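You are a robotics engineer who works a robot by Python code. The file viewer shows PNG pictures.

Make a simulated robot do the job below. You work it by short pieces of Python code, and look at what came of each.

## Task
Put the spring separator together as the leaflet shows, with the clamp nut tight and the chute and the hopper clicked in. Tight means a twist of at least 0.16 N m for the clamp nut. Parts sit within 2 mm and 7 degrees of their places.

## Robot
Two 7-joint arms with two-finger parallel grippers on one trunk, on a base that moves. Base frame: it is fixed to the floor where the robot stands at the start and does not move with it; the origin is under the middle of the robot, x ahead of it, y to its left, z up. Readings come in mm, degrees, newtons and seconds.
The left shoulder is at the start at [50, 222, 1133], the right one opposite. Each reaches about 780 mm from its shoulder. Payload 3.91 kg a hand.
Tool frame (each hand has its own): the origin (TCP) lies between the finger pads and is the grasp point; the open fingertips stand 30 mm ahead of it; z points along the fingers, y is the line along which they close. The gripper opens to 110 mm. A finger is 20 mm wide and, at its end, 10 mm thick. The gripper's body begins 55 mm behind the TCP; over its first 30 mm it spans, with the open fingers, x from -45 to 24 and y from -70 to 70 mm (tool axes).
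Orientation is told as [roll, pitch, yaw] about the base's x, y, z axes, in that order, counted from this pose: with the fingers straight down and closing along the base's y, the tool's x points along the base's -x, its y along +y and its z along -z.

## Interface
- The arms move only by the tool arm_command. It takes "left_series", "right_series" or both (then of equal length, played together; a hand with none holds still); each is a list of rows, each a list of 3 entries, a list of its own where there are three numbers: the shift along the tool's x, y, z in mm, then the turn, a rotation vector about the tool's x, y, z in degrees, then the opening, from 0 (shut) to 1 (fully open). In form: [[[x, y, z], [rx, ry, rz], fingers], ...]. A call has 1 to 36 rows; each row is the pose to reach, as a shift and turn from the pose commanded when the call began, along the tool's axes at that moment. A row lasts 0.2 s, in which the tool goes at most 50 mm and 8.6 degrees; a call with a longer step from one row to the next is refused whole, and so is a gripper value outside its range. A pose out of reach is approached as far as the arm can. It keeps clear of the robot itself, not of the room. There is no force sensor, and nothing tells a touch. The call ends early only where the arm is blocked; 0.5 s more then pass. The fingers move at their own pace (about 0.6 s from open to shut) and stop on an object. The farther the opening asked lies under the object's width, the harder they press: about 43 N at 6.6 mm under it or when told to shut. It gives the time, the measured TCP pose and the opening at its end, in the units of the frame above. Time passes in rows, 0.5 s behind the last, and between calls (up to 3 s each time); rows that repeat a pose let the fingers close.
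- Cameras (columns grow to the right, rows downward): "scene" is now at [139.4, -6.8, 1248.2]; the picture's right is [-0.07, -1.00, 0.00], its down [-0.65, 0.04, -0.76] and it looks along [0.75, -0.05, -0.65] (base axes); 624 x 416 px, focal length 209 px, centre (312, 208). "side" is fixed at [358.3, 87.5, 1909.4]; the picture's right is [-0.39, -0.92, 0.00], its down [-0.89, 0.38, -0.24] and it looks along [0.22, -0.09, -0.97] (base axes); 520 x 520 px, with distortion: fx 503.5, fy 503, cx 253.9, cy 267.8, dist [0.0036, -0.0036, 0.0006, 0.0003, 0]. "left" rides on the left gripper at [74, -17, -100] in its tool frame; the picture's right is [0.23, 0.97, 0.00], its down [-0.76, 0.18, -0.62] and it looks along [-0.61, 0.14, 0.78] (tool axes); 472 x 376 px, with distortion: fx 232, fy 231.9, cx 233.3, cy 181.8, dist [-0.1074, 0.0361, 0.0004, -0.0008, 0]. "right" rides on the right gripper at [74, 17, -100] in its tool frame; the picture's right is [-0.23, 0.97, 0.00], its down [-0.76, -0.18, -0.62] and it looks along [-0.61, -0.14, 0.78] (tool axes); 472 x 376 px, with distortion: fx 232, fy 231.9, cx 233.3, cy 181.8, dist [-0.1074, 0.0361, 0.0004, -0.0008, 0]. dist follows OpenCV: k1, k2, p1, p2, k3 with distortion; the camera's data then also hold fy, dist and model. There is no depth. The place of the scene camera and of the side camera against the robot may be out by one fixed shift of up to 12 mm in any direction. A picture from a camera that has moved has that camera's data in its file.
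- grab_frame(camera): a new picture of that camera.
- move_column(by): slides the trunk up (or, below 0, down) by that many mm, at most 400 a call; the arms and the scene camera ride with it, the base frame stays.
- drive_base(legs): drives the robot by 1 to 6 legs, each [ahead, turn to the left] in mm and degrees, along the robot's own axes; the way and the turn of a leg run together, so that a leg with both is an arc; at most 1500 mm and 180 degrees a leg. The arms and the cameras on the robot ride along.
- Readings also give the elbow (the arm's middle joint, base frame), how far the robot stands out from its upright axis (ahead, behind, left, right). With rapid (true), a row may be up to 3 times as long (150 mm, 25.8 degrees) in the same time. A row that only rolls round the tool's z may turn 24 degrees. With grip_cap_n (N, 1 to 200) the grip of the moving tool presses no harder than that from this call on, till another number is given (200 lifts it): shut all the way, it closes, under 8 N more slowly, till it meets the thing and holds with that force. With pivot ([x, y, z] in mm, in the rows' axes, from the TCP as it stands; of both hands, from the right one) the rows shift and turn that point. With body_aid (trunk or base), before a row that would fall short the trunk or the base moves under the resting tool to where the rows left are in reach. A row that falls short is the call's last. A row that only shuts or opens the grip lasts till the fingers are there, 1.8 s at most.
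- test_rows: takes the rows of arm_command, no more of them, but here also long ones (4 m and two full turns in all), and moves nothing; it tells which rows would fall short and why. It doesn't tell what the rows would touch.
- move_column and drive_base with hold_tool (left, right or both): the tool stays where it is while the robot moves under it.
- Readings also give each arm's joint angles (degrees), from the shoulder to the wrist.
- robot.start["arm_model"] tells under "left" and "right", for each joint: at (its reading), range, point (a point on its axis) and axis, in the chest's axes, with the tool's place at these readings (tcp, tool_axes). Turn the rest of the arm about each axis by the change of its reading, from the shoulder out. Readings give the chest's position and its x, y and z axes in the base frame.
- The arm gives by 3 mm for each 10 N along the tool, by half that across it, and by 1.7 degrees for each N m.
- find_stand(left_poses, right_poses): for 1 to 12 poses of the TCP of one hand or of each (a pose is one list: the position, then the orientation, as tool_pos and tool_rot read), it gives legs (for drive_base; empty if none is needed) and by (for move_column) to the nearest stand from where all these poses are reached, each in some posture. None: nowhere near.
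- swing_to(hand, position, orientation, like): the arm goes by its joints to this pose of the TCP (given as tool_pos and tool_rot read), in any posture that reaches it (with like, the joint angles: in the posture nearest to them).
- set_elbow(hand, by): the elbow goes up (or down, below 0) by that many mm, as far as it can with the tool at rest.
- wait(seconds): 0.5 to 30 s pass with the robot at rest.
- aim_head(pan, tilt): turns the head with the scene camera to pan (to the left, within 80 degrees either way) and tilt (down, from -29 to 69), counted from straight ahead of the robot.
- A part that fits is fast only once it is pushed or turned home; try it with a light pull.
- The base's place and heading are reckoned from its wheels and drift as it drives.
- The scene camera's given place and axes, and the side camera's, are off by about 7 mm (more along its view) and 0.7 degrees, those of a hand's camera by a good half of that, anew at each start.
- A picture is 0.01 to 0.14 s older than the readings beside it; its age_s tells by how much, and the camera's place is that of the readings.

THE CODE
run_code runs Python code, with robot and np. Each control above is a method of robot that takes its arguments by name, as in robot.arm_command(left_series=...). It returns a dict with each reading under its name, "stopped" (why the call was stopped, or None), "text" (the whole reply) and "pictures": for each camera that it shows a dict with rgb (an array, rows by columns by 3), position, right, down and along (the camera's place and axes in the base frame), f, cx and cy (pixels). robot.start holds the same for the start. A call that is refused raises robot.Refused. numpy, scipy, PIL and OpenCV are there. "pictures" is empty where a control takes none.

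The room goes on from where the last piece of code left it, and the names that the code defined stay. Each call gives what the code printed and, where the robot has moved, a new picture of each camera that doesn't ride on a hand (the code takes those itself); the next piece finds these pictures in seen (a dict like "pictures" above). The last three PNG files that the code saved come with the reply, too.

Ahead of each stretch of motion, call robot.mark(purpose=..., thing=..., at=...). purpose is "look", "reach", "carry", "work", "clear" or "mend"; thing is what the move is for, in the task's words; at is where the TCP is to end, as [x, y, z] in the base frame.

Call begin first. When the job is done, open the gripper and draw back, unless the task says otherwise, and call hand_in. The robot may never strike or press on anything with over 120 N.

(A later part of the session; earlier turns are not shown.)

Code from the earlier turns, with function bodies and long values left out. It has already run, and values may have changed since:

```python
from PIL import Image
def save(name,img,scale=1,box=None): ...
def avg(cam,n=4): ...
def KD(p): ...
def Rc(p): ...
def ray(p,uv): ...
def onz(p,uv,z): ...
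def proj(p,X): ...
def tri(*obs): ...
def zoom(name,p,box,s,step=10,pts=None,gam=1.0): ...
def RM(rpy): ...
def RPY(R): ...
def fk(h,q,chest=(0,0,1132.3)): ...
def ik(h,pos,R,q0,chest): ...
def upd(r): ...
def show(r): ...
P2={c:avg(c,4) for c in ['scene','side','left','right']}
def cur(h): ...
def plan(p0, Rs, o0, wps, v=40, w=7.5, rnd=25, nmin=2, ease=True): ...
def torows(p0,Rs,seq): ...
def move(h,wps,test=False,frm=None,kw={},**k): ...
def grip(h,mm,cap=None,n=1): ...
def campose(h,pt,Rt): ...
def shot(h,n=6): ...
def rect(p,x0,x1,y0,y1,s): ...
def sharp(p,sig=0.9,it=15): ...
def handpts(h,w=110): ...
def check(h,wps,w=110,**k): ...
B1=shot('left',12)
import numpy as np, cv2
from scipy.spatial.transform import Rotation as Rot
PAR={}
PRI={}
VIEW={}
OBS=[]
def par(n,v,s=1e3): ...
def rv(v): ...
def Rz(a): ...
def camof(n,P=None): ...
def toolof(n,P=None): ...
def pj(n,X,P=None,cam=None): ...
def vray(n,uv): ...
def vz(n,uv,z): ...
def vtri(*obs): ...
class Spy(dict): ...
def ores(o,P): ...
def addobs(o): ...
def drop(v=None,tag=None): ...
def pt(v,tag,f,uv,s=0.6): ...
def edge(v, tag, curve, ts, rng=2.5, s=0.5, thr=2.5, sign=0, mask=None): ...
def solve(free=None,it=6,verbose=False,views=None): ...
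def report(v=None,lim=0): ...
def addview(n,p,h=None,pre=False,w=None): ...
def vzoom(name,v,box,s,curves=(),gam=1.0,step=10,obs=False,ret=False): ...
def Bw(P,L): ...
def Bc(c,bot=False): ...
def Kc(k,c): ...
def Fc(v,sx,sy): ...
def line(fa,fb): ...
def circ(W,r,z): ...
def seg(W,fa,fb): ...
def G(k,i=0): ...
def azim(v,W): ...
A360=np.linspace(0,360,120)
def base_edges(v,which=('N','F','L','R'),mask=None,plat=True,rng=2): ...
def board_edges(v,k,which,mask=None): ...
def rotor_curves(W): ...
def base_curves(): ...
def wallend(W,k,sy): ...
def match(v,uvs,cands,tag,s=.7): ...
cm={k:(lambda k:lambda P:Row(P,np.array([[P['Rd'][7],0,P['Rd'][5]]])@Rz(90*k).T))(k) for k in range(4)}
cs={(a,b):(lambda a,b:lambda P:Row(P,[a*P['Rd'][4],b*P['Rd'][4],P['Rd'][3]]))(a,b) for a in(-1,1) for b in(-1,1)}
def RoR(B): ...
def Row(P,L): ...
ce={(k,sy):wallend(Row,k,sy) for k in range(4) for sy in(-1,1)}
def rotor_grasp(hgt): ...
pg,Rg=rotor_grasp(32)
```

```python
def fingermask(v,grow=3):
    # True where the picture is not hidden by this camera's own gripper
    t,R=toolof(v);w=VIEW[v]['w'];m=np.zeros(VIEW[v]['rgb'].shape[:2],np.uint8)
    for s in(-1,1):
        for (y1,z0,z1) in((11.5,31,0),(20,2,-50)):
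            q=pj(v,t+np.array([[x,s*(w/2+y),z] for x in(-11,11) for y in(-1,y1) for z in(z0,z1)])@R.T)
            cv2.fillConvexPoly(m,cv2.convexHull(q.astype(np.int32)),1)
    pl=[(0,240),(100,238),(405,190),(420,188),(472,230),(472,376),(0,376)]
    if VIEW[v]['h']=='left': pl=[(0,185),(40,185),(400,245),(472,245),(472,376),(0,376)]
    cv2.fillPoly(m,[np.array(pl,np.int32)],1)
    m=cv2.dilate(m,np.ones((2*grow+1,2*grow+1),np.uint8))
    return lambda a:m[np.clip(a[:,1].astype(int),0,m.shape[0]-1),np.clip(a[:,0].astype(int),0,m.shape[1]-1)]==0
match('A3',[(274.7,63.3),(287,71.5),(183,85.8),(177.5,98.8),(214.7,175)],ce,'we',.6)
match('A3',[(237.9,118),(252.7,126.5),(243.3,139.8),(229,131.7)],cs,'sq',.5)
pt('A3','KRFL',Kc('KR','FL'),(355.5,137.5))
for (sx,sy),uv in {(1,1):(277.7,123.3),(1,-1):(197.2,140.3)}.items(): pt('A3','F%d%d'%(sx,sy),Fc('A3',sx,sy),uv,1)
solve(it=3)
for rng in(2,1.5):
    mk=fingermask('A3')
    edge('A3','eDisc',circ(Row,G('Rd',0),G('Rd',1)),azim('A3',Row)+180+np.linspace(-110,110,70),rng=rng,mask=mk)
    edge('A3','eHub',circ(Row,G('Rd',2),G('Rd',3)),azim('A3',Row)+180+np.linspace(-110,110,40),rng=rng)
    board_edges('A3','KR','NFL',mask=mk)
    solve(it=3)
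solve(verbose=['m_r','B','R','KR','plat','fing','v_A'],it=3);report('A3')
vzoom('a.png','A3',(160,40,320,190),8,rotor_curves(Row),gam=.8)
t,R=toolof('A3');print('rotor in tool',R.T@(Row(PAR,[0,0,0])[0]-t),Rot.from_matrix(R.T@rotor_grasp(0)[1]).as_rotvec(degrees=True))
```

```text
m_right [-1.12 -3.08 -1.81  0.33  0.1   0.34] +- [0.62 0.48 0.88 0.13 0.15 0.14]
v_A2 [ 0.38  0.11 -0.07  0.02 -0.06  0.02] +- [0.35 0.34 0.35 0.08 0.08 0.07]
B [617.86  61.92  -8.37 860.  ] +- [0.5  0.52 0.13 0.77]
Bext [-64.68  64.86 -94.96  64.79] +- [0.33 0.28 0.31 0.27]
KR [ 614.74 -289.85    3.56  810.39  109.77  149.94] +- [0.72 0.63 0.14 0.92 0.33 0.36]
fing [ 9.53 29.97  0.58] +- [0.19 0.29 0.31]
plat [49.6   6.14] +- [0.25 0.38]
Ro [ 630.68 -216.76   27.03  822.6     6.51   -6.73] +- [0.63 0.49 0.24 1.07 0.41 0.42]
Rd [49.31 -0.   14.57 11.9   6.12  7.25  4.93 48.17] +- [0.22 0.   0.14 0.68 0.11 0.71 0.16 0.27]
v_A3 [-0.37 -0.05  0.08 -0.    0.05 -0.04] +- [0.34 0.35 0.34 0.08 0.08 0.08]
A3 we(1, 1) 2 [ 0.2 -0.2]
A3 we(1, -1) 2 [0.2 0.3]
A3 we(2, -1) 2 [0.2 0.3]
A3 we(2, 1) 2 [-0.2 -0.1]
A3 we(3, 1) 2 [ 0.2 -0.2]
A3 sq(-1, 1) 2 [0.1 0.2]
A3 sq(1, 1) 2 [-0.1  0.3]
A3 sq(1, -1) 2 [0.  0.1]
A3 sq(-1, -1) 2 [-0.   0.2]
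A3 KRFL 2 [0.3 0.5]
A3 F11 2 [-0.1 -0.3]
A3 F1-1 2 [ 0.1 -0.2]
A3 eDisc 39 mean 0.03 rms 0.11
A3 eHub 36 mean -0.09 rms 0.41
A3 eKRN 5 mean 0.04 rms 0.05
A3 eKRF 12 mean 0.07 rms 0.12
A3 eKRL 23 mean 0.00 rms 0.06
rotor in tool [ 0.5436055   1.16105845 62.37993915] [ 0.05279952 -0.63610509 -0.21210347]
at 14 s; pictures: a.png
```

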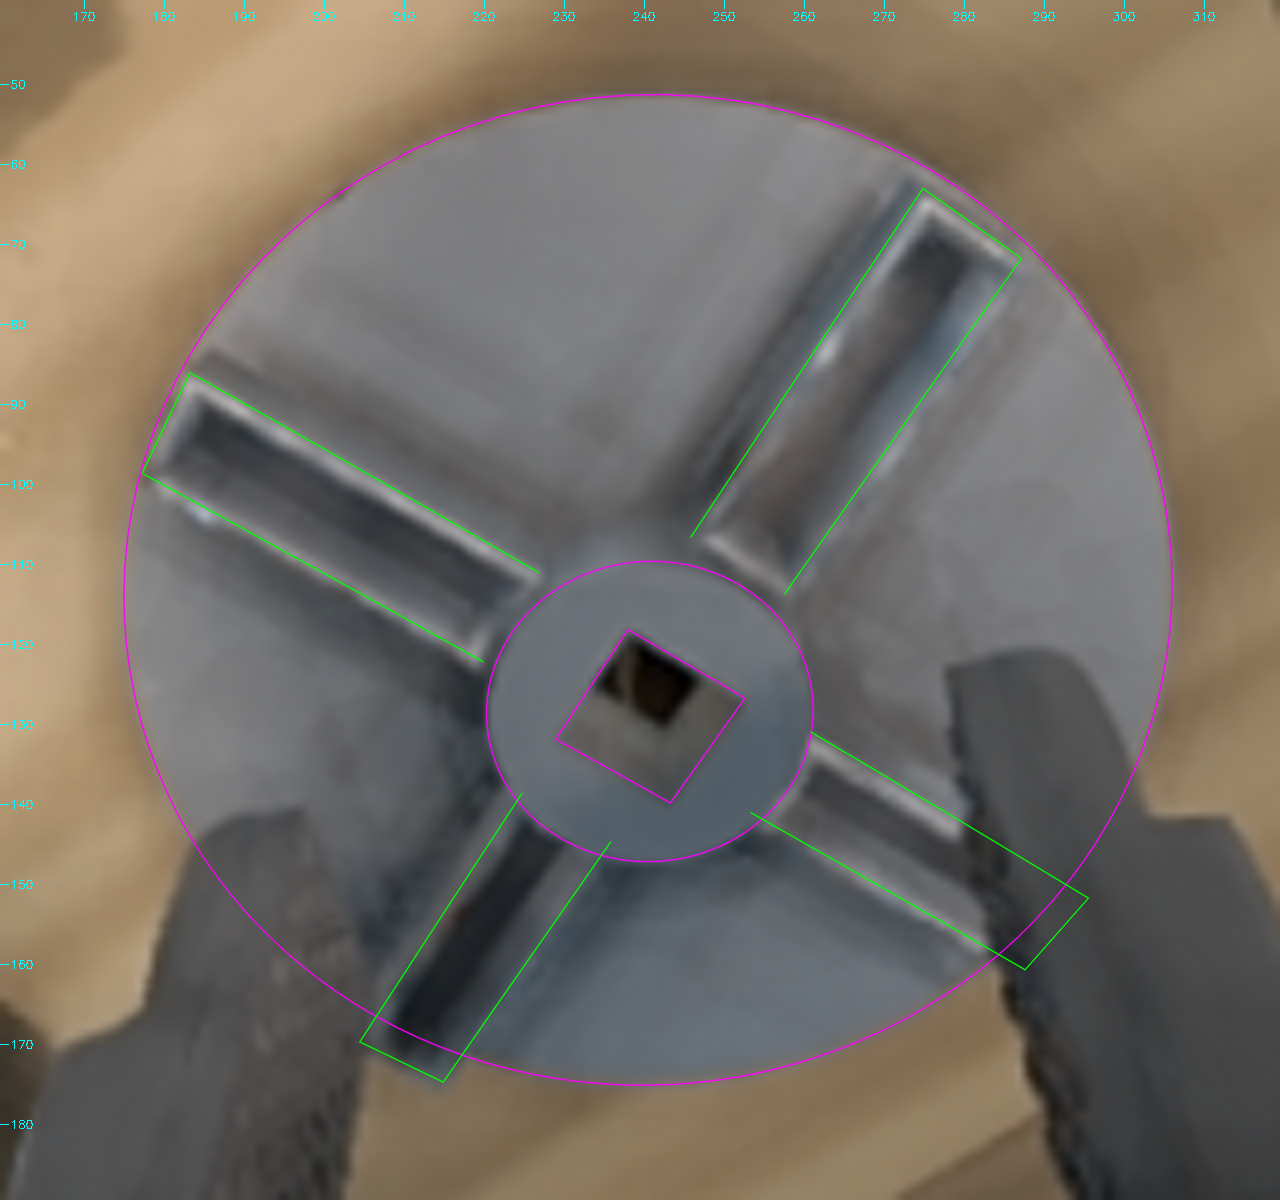

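```python
pg,Rg=rotor_grasp(0.9)
r=move('right',[(pg,Rg,44)],frm=toolof('A3'),v=12)
r=grip('right',0,cap=35)
addview('A4',shot('right',10));addview('C4',shot('scene',6))
vzoom('a.png','A4',(140,50,340,220),6,rotor_curves(Row),gam=.8)
```

```text
right rows 4 stopped None t 15.3 [627.8, -219.5, 853.7] [8.2, -4.7, -18.4] w 43.6 err [0.7 0.8 0.6] q [82.5, 58.0, -99.3, 113.8, -102.8, 68.3, -103.9]
right grip None [627.6, -219.4, 853.8] [8.2, -4.7, -18.3] w 34.3
A4 cam-tool [ 0.7 -0.6 -0.1] [-0.04  0.01 -0.15]
at 16 s; pictures: scene, side, a.png
```

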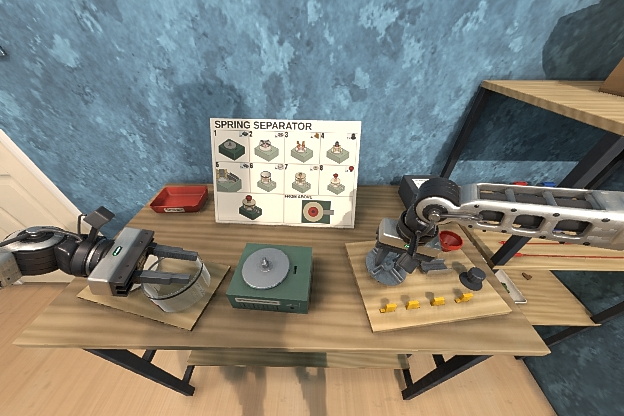

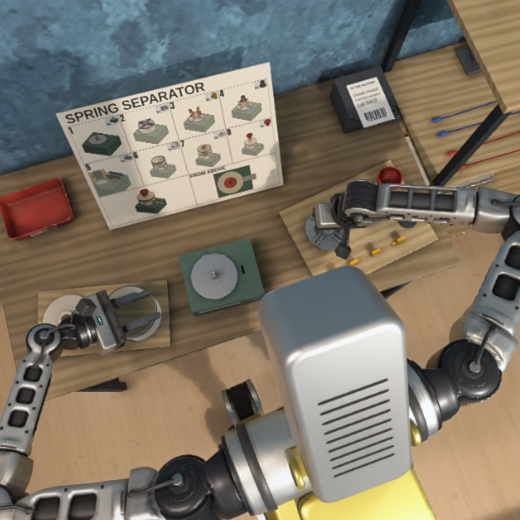

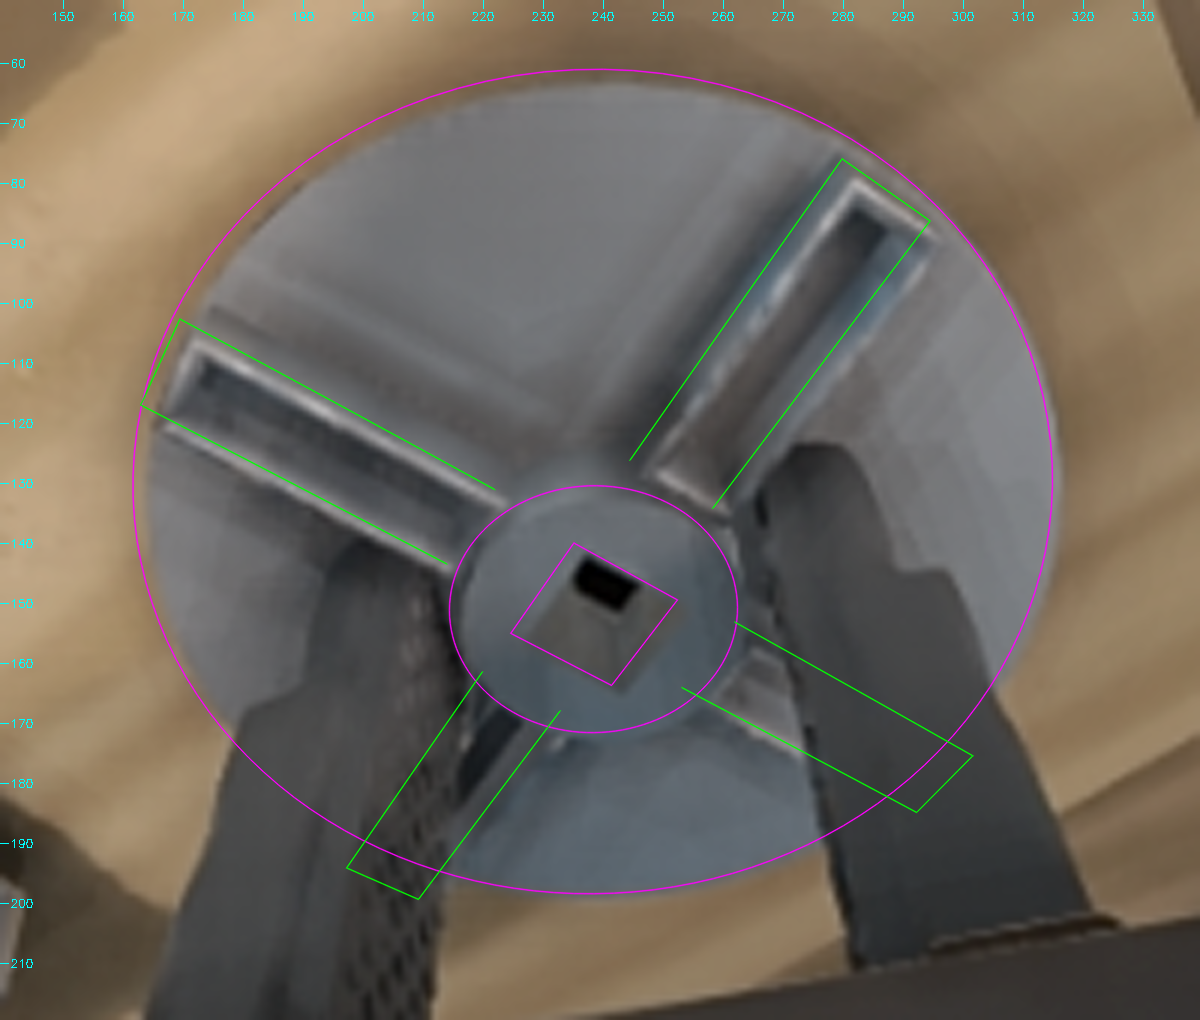

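```python
def box(W,x0,x1,y0,y1,z0,z1,c=0):
    r=lambda z:W(PAR,[[x0,y0,z],[x1,y0,z],[x1,y1,z],[x0,y1,z],[x0,y0,z]])
    return [(r(z0),c),(r(z1),c)]+[(W(PAR,[[x,y,z0],[x,y,z1]]),c) for x in(x0,x1) for y in(y0,y1)]
VIEW['B1s']=dict(VIEW['B1']);VIEW['B1s']['rgb']=sharp(B1,.9,20)['rgb'];PAR['v_B1s']=PAR['v_B1'];PRI['v_B1s']=PRI['v_B1']
sp=lambda:box(Bw,-5.5,5.5,-5.5,5.5,8,21)+[(circ(Bw,14,8)(PAR,A360),1),(circ(Bw,4,35)(PAR,A360),1)]
Image.fromarray(np.hstack([vzoom('','B1s',(212,20,258,70),16,gam=.8,ret=True),vzoom('','B1s',(212,20,258,70),16,sp(),gam=.8,ret=True)])).save('a.png')
VIEW['L2s']=dict(VIEW['L2']);VIEW['L2s']['rgb']=sharp(P2['left'],.9,15)['rgb'];PAR['v_L2s']=PAR['v_L2'];PRI['v_L2s']=PRI['v_L2']
Image.fromarray(np.hstack([vzoom('','L2s',(220,3,255,35),20,gam=1.5,ret=True),vzoom('','L2s',(220,3,255,35),20,sp(),gam=1.5,ret=True)])).save('b.png')
Image.fromarray(np.hstack([vzoom('','C2',(250,250,280,277),22,ret=True),vzoom('','C2',(250,250,280,277),22,sp(),ret=True)])).save('c.png')
```

```text
at 16 s; pictures: a.png, b.png, c.png
```

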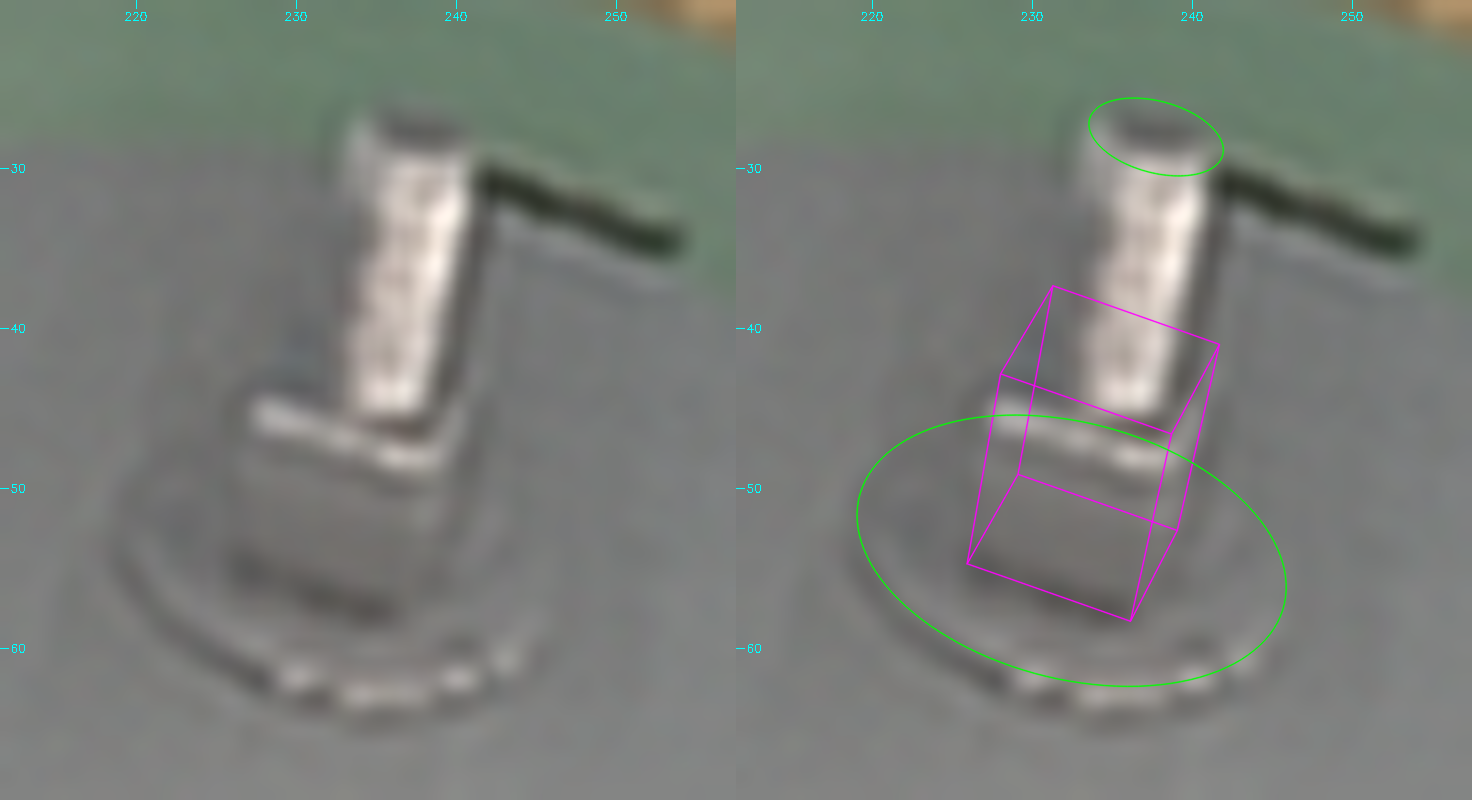

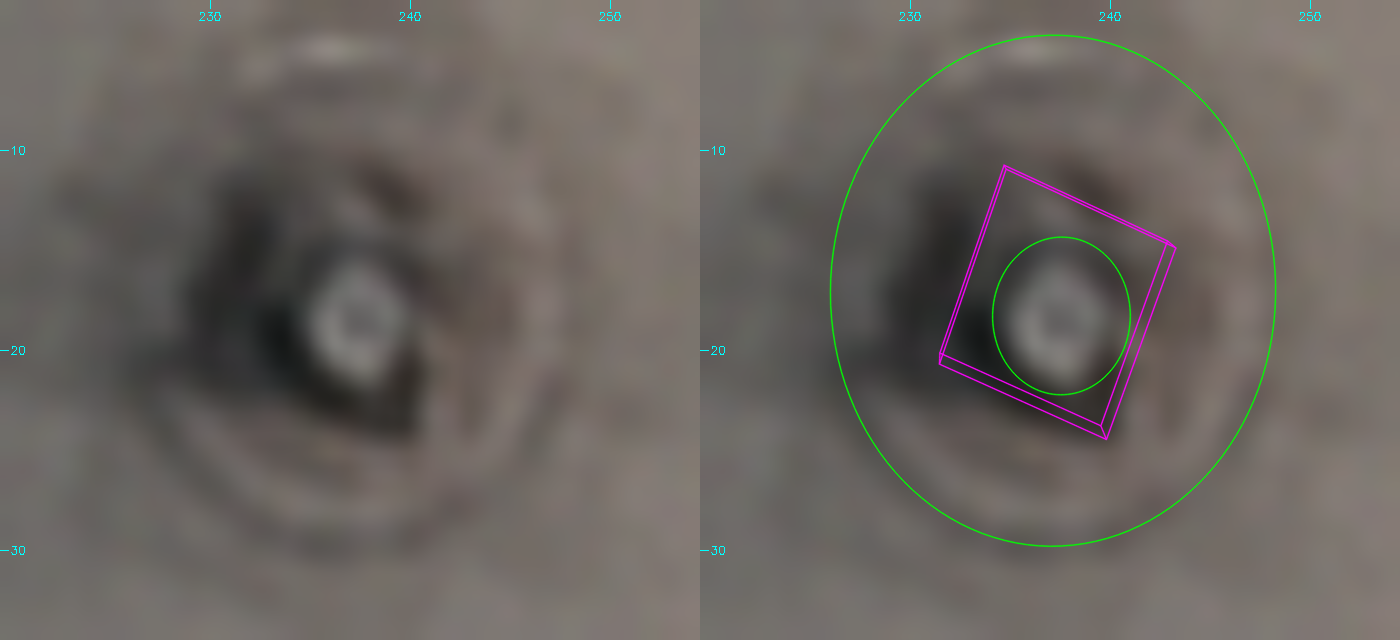

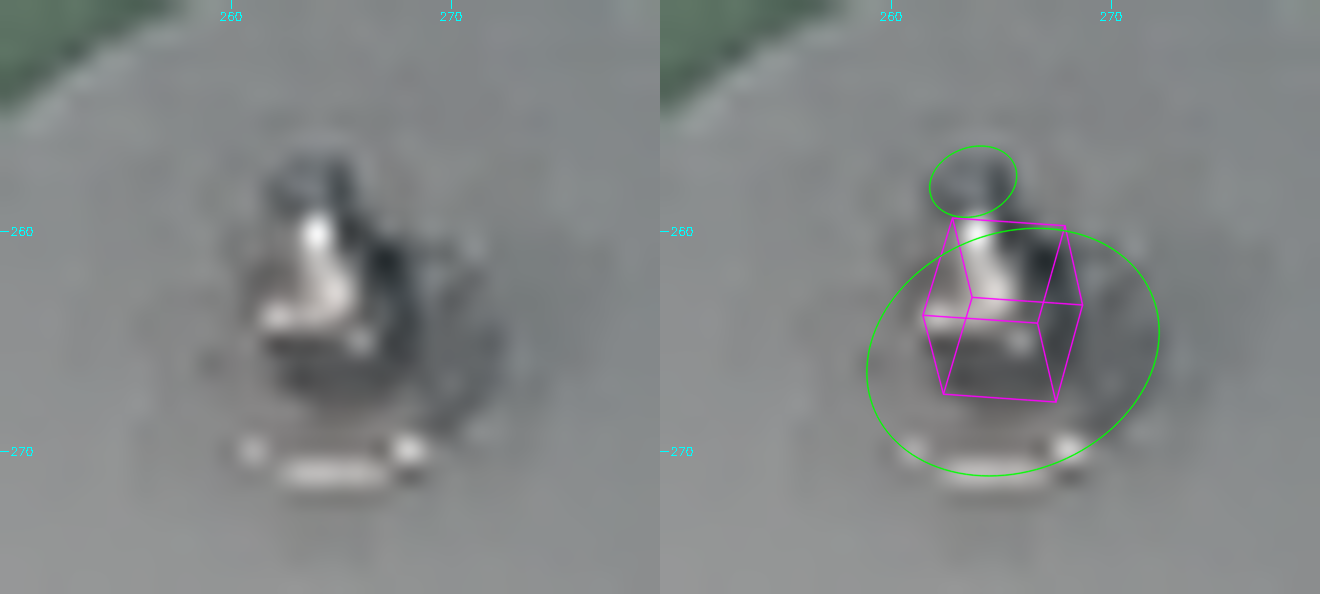

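```python
t,R=toolof('A4');Bp=PAR['B']
yawR=Bp[2]-45
robot.mark(purpose='carry',thing='rotor',at=[float(Bp[0]),float(Bp[1]),903.])
wps=[(t-R[:,2]*40,R,0,20),([622,-120,950],[3,-2,-35],0),([Bp[0],Bp[1]-20,950],[0,0,yawR],0),([Bp[0],Bp[1],942],[0,0,yawR],0,18)]
r=move('right',wps,frm=(t,R),v=38,rnd=35)
addview('A5',shot('right',10));addview('C5',shot('scene',6));addview('B5',shot('left',10))
vzoom('a.png','A5',(0,0,472,240),3,base_curves(),step=20)
vzoom('b.png','B5',(135,0,320,130),7,base_curves())
vzoom('c.png','C5',(335,225,520,335),7)
```

```text
right rows 12 stopped None t 18.6 [615.7, 61.4, 942.1] [0.1, 0.1, -53.2] w 34.3 err [-2.2 -0.5  0.1] q [93.0, 3.6, -93.6, 86.9, -86.9, 86.6, -43.7]
A5 cam-tool [ 0.9 -2.2  1.3] [-0.03 -0.01 -0.08]
B5 cam-tool [-0.4  0.8 -0.3] [-0.11 -0.03  0.  ]
at 19 s; pictures: scene, side, a.png, b.png, c.png
```

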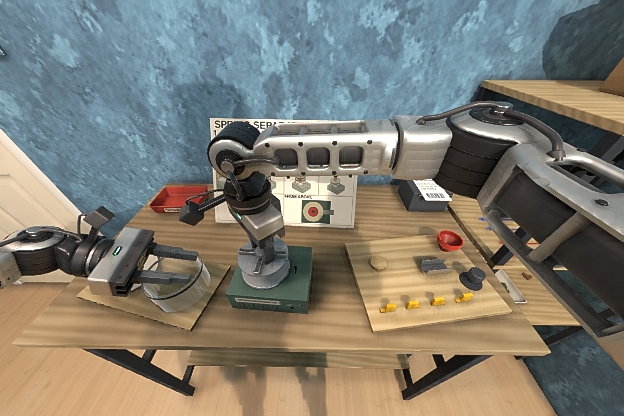

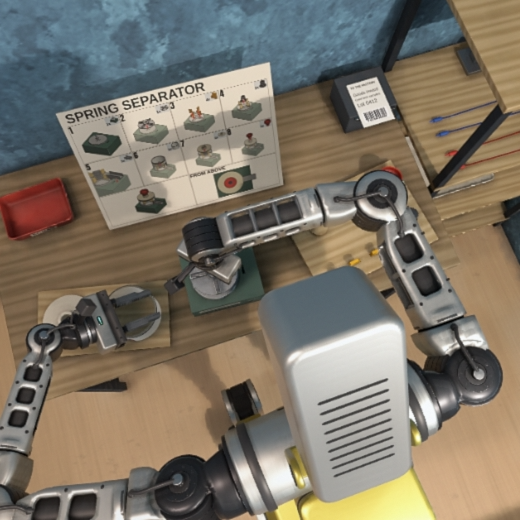

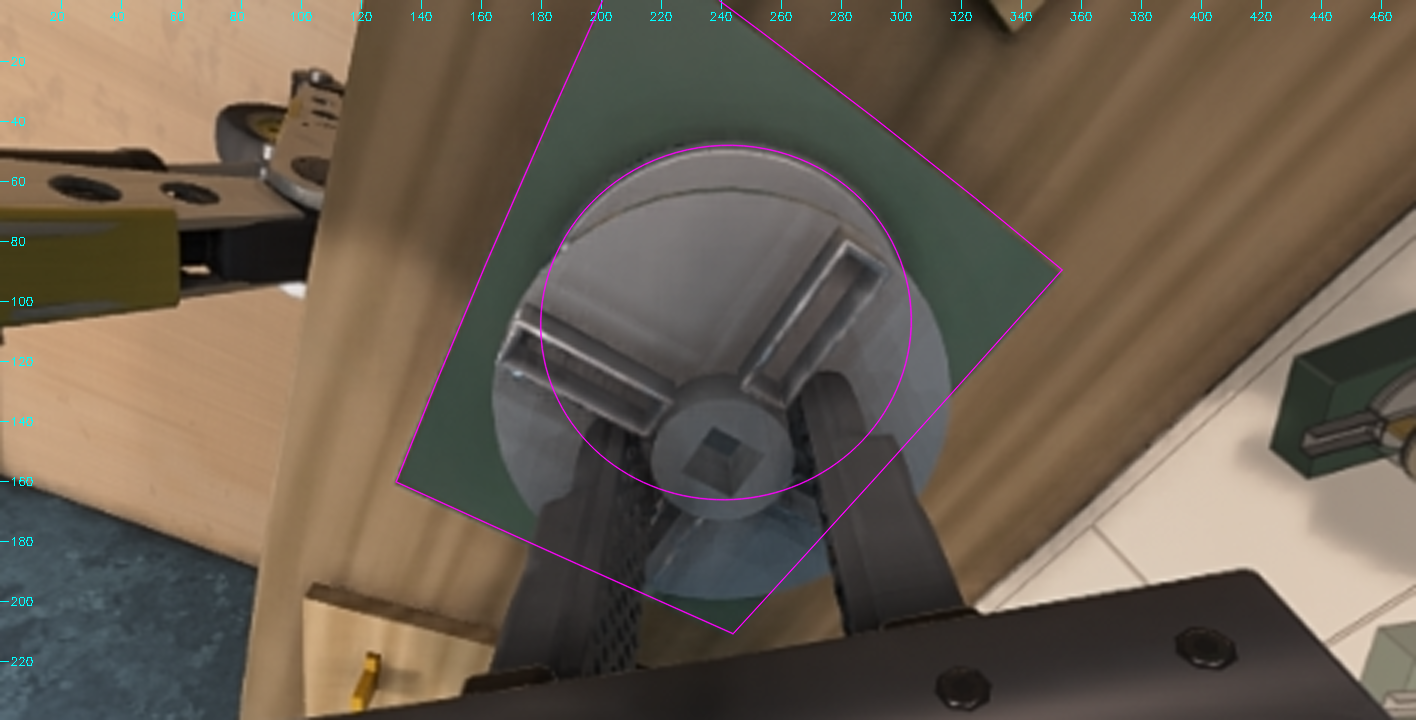

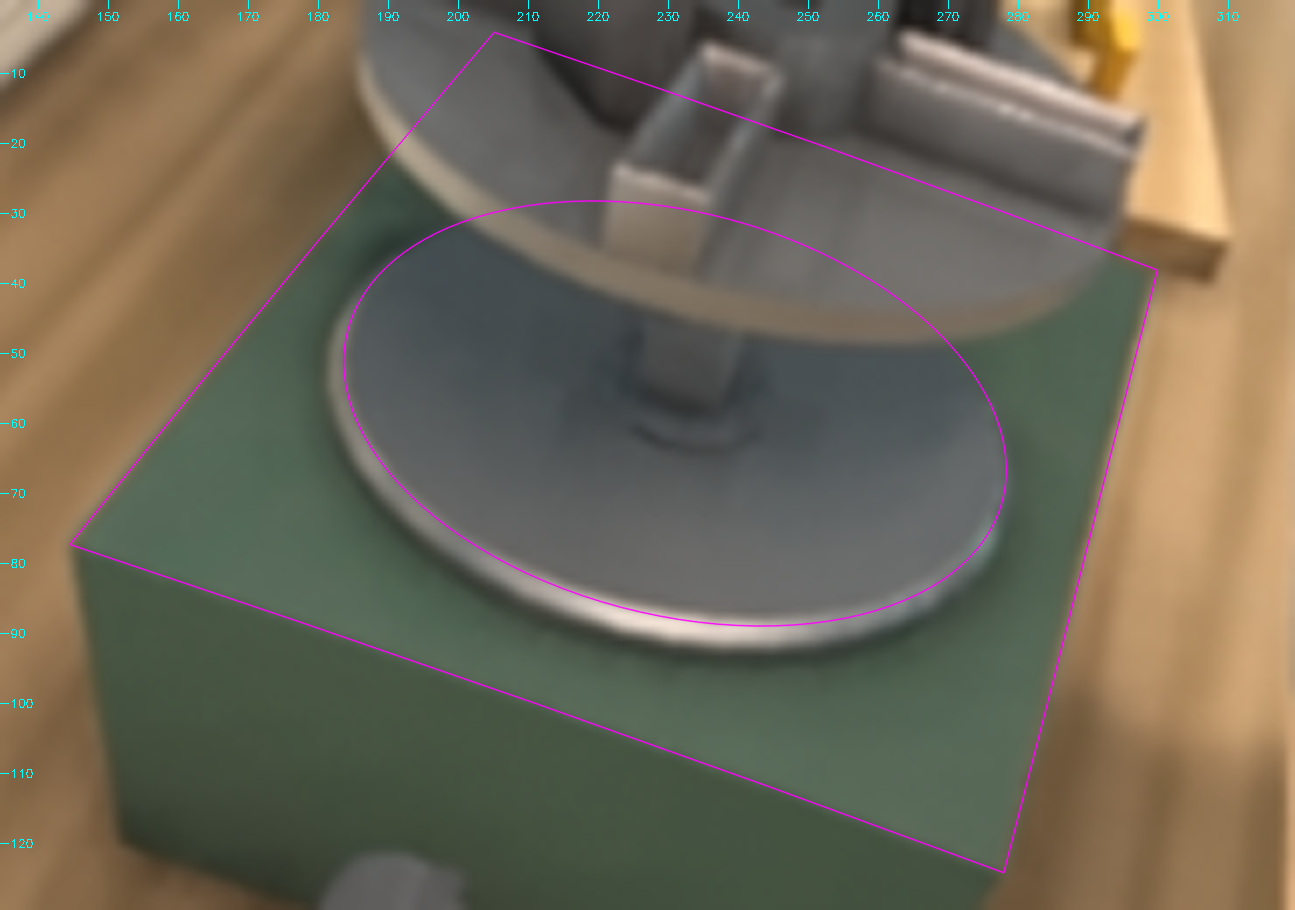

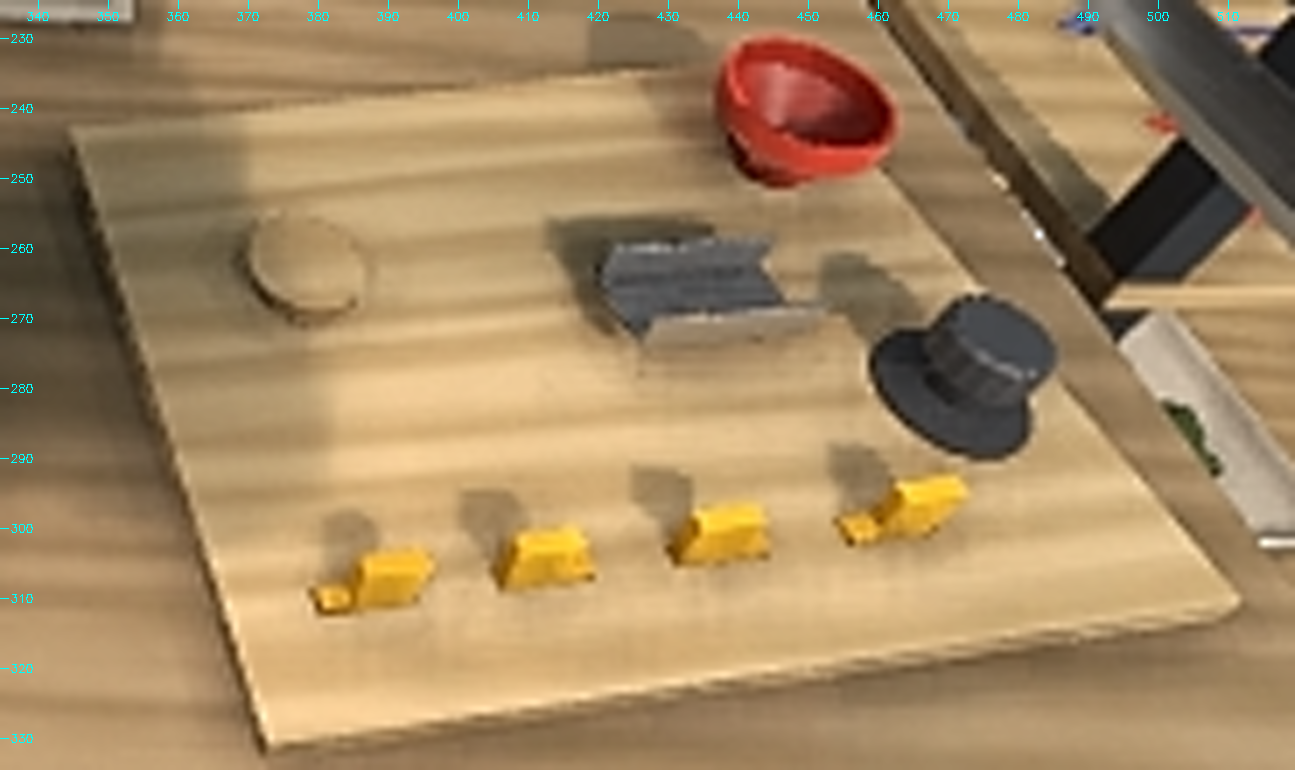

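```python
def frame(k):
    def W(P,L):
        B=P[k];return np.atleast_2d(L)@RoR(B).T+[B[0],B[1],B[3]]
    return W
def cand_rotor(W):
    ce={(k,sy):wallend(W,k,sy) for k in range(4) for sy in(-1,1)}
    cs={(a,b):(lambda a,b:lambda P:W(P,[a*P['Rd'][4],b*P['Rd'][4],P['Rd'][3]]))(a,b) for a in(-1,1) for b in(-1,1)}
    return ce,cs
t,R=toolof('A5');par('Ro5',[t[0],t[1],PAR['B'][2],t[2]-31,0,0],[1e3]*4+[3,3]);W5=frame('Ro5');par('Rth',[4.])
vzoom('a.png','A5',(155,40,325,210),7,rotor_curves(W5),gam=.8)
vzoom('b.png','B5',(180,0,305,70),11,rotor_curves(W5)+[circ(W5,G('Rd'),-4)(PAR,A360)],gam=.8)
```

```text
at 19 s; pictures: a.png, b.png
```

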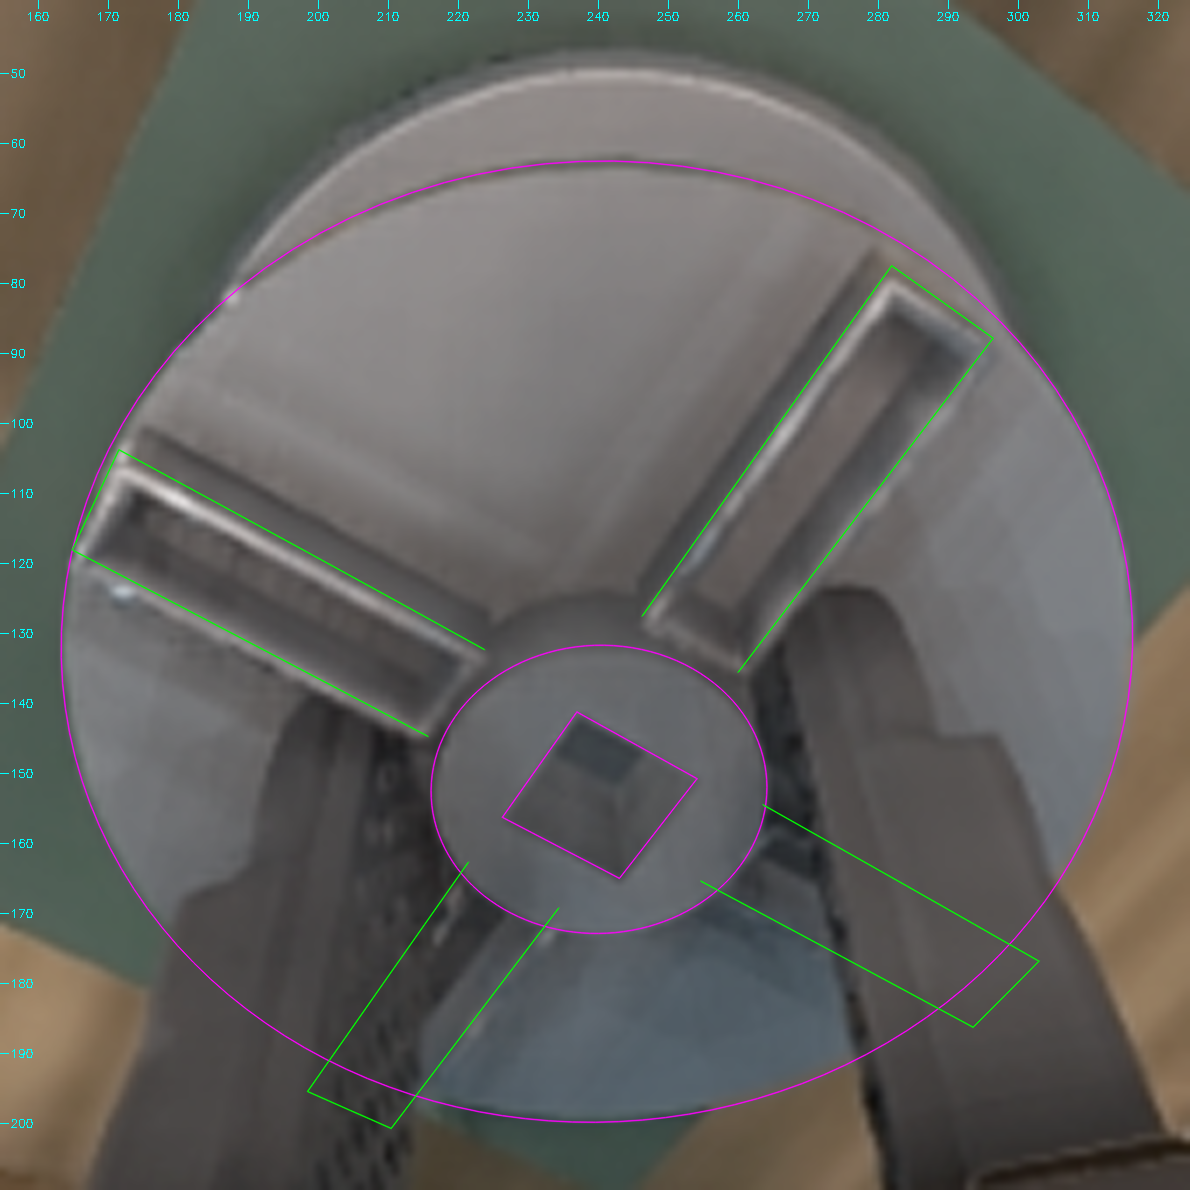

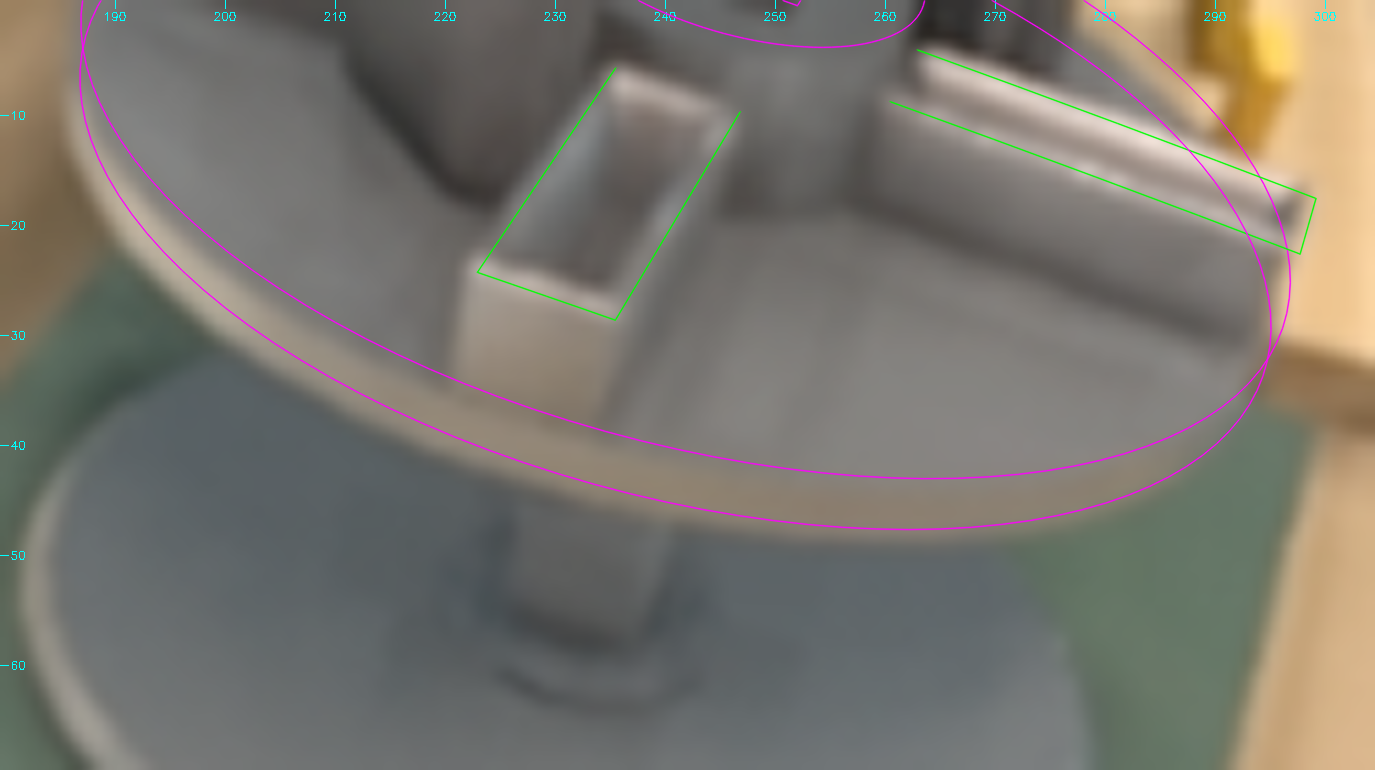

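```python
ce5,cs5=cand_rotor(W5)
match('A5',[(237.3,141.3),(254.2,151),(243.3,165.2),(226.8,156.3)],cs5,'sq',.5)
match('A5',[(281.6,78.3),(296.8,88.7),(171.7,105),(165,119.3)],ce5,'we',.7)
match('B5',[(222.3,23.6),(235.7,28.2),(297.8,16.8),(296.5,22.5)],ce5,'we',.7)
def notin(v,X,grow=3):
    m=np.zeros(VIEW[v]['rgb'].shape[:2],np.uint8)
    for x in X: cv2.fillConvexPoly(m,cv2.convexHull(np.clip(pj(v,x),-2000,2000).astype(np.int32)),1)
    m=cv2.dilate(m,np.ones((2*grow+1,2*grow+1),np.uint8))
    return lambda a:m[np.clip(a[:,1].astype(int),0,m.shape[0]-1),np.clip(a[:,0].astype(int),0,m.shape[1]-1)]==0
def both(*ms): return lambda a:np.all([m(a) for m in ms],0)
disc=[np.vstack([circ(W5,50,z)(PAR,A360) for z in(-5,8)])]
for rng in(2.5,1.5):
    mk=fingermask('A5');a=azim('A5',W5)
    edge('A5','eDisc',circ(W5,G('Rd',0),0),a+180+np.linspace(-115,115,80),rng=rng,mask=mk)
    edge('A5','eHub',circ(W5,G('Rd',2),G('Rd',3)),a+180+np.linspace(-60,60,24),rng=rng)
    base_edges('A5',mask=both(mk,notin('A5',disc)),plat=False,rng=rng)
    a=azim('B5',W5)
    edge('B5','eDiscB',circ(W5,G('Rd',0),lambda P:-P['Rth'][0]),a+np.linspace(-75,60,50),rng=rng)
    edge('B5','eDisc',circ(W5,G('Rd',0),0),a+np.r_[np.linspace(-50,-5,14),np.linspace(20,50,12)],rng=1.5,thr=1.5)
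    base_edges('B5',mask=both(notin('B5',disc),fingermask('B5')),plat=False,rng=rng)
    solve(it=3)
solve(verbose=['m_r','m_l','B','R','plat','v_A5','v_B5'],it=3)
t,R=toolof('A5');print('tool',t,RPY(R),'rotor in tool',R.T@(W5(PAR,[0,0,0])[0]-t));print('rotor-base',PAR['Ro5'][:4]-PAR['B'])
report('A5');report('B5')
vzoom('b.png','B5',(180,0,305,70),11,rotor_curves(W5)+[circ(W5,G('Rd'),-PAR['Rth'][0])(PAR,A360)]+box(Bw,-5.6,5.6,-5.6,5.6,8,20,3),gam=.8)
```

```text
m_left [-3.71  1.21  4.65 -0.27 -0.31  0.14] +- [0.6  0.44 0.83 0.1  0.1  0.1 ]
m_right [-1.26 -2.89 -1.73  0.39  0.18  0.32] +- [0.56 0.43 0.8  0.11 0.13 0.11]
B [617.81  61.74  -8.43 860.1 ] +- [0.42 0.48 0.11 0.68]
Bext [-64.72  64.9  -94.88  64.73] +- [0.28 0.27 0.29 0.26]
plat [49.58  6.15] +- [0.25 0.38]
Ro [ 630.4  -216.63   27.    822.53    6.35   -6.9 ] +- [0.55 0.47 0.22 0.84 0.36 0.32]
Rd [49.28  0.   14.53 12.3   6.09  8.19  4.98 47.92] +- [0.15 0.   0.12 0.31 0.08 0.26 0.12 0.19]
v_A5 [ 0.08  0.41 -0.21  0.02  0.03  0.03] +- [0.31 0.33 0.37 0.08 0.08 0.08]
v_B5 [-0.17 -0.08  0.15 -0.03 -0.   -0.04] +- [0.33 0.35 0.35 0.08 0.08 0.08]
Ro5 [616.43  60.89  -8.   911.     0.55   0.27] +- [0.37 0.5  0.25 0.72 0.27 0.25]
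Rth [4.18] +- [0.2]
tool [616.21827304  60.71692771 942.5358879 ] [  0.08225679   0.11592343 -53.21204945] rotor in tool [-0.05647763  0.22603736 31.54009501]
rotor-base [-1.37950013 -0.85965003  0.42606719 50.8932359 ]
A5 sq(-1, 1) 2 [-0.1  0.3]
A5 sq(1, 1) 2 [ 0.1 -0.1]
A5 sq(1, -1) 2 [ 0.1 -0.1]
A5 sq(-1, -1) 2 [-0.1  0.2]
A5 we(1, 1) 2 [ 0.1 -0. ]
A5 we(1, -1) 2 [-0.3 -0. ]
A5 we(2, -1) 2 [ 0.1 -0.1]
A5 we(2, 1) 2 [0.1 0.1]
A5 eDisc 40 mean 0.00 rms 0.18
A5 eHub 23 mean 0.02 rms 0.12
A5 eBN 28 mean -0.06 rms 0.24
A5 eBF 5 mean 0.22 rms 0.22
A5 eBL 25 mean -0.05 rms 0.22
A5 eBR 7 mean 0.04 rms 0.08
B5 we(1, -1) 2 [0.  0.6]
B5 we(1, 1) 2 [-0.6  0.2]
B5 we(2, 1) 2 [0.4 0.4]
B5 we(2, -1) 2 [ 0.3 -0.2]
B5 eDiscB 50 mean -0.02 rms 0.11
B5 eDisc 26 mean -0.04 rms 0.13
B5 eBN 30 mean -0.00 rms 0.21
B5 eBF 20 mean -0.03 rms 0.08
B5 eBL 30 mean 0.02 rms 0.11
at 19 s; pictures: b.png
```

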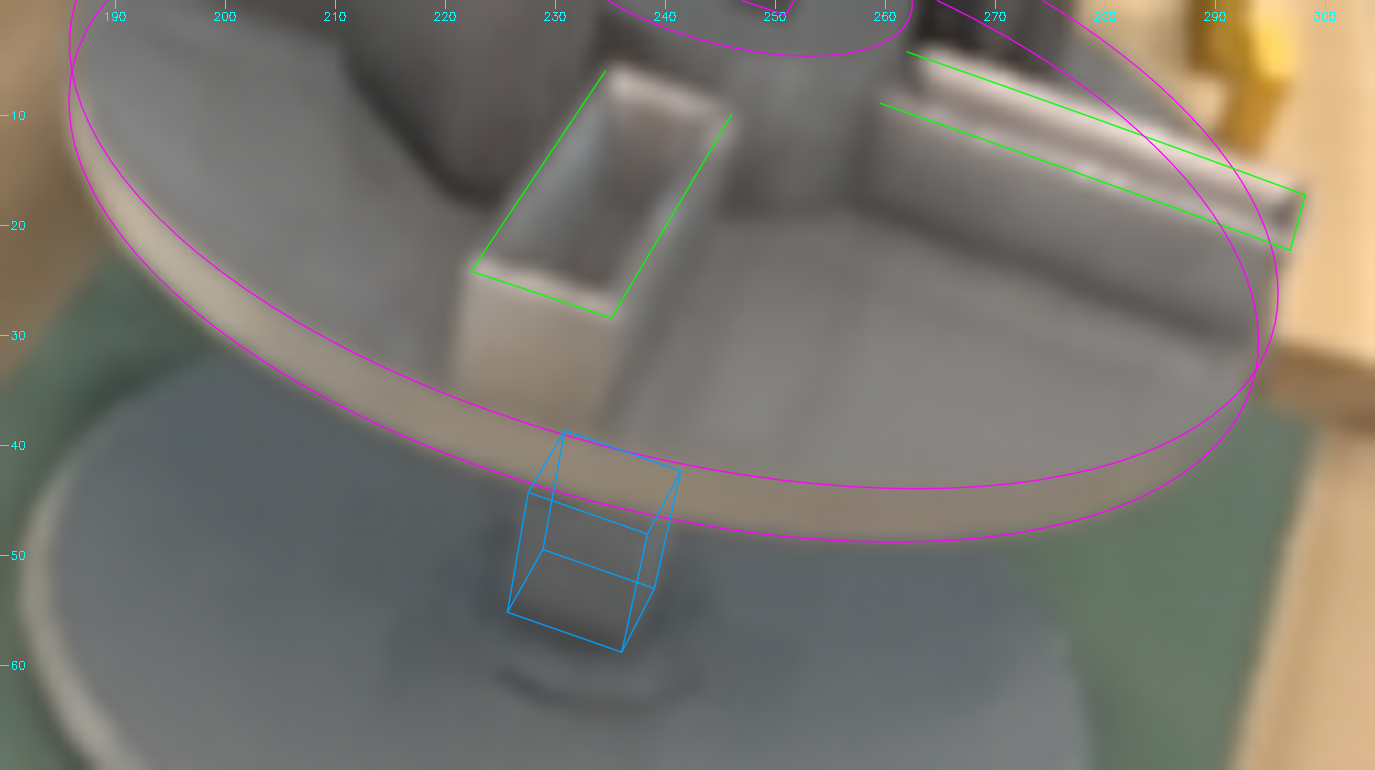

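```python
def carry_to(view,k,target):
    # tool pose that puts held part k (pose fitted in this view) at target (x,y,yaw,z)
    t,R=toolof(view);B=PAR[k];Ro=RoR(B);to=np.array([B[0],B[1],B[3]])
    dR=Rz(target[2])@Ro.T
    return np.array([target[0],target[1],target[3]])+dR@(t-to),dR@R
Bp=PAR['B']
pg,Rg=carry_to('A5','Ro5',[Bp[0],Bp[1],Bp[2],Bp[3]+26.5])
pm,_=carry_to('A5','Ro5',[Bp[0],Bp[1],Bp[2],Bp[3]+43])
r=move('right',[(pm,Rg,0),(pg,Rg,0)],frm=toolof('A5'),v=8,rnd=3)
def fit_rotor(k,va,vb,rngs=(2.5,1.5)):
    W=frame(k)
    for rng in rngs:
        disc=[np.vstack([circ(W,50,z)(PAR,A360) for z in(-5,8)])]
        mk=fingermask(va);a=azim(va,W)
        edge(va,'eDisc',circ(W,G('Rd',0),0),a+180+np.linspace(-115,115,80),rng=rng,mask=mk)
        edge(va,'eHub',circ(W,G('Rd',2),G('Rd',3)),a+180+np.linspace(-60,60,24),rng=rng)
        base_edges(va,mask=both(mk,notin(va,disc)),plat=False,rng=rng)
        a=azim(vb,W)
        edge(vb,'eDiscB',circ(W,G('Rd',0),lambda P:-P['Rth'][0]),a+np.linspace(-75,60,50),rng=rng)
        base_edges(vb,'NFL',mask=both(notin(vb,disc),fingermask(vb)),plat=False,rng=rng)
        solve(it=3,free=[k,'v_'+va,'v_'+vb])
def held(knew,kold,vold,vnew,s=(.4,.4,.3,.4,.3,.3)):
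    t0,R0_=toolof(vold);t1,R1=toolof(vnew);B=PAR[kold];dR=R1@R0_.T
    o=t1+dR@(np.array([B[0],B[1],B[3]])-t0);Rn=dR@RoR(B)
    z=Rn[:,2];ax=np.cross([0,0,1],z);tl=ax/max(np.linalg.norm(ax),1e-9)*np.degrees(np.arcsin(np.linalg.norm(ax)))
    M=rv(tl).T@Rn;par(knew,[o[0],o[1],np.degrees(np.arctan2(M[1,0],M[0,0])),o[2],tl[0],tl[1]],np.array(s)*[3,3,1,3,1,1])
addview('A6',shot('right',10));addview('B6',shot('left',10))
held('Ro6','Ro5','A5','A6');fit_rotor('Ro6','A6','B6');print('rotor-base',PAR['Ro6'][:4]-PAR['B'],PAR['Ro6'][4:])
W6=frame('Ro6')
vzoom('a.png','A6',(190,110,290,190),12,rotor_curves(W6)+[(circ(Bw,4,35)(PAR,A360),3)],gam=.8)
vzoom('b.png','B6',(170,0,305,100),9,rotor_curves(W6)+[circ(W6,G('Rd'),-PAR['Rth'][0])(PAR,A360)],gam=.8)
```

```text
right rows 5 stopped None t 20.1 [617.1, 62.9, 918.8] [-0.1, -0.3, -53.6] w 34.3 err [-0.3  1.   0.7] q [90.8, 2.8, -95.7, 85.6, -88.9, 84.7, -43.6]
A6 cam-tool [ 2.8 -1.2 -1.5] [-0.02 -0.05 -0.05]
B6 cam-tool [-0.4  0.8 -0.3] [-0.12 -0.04  0.02]
rotor-base [ 0.39961302  0.65896688  0.01331242 26.32976042] [0.17383722 0.27252762]
at 20 s; pictures: scene, side, a.png, b.png
```

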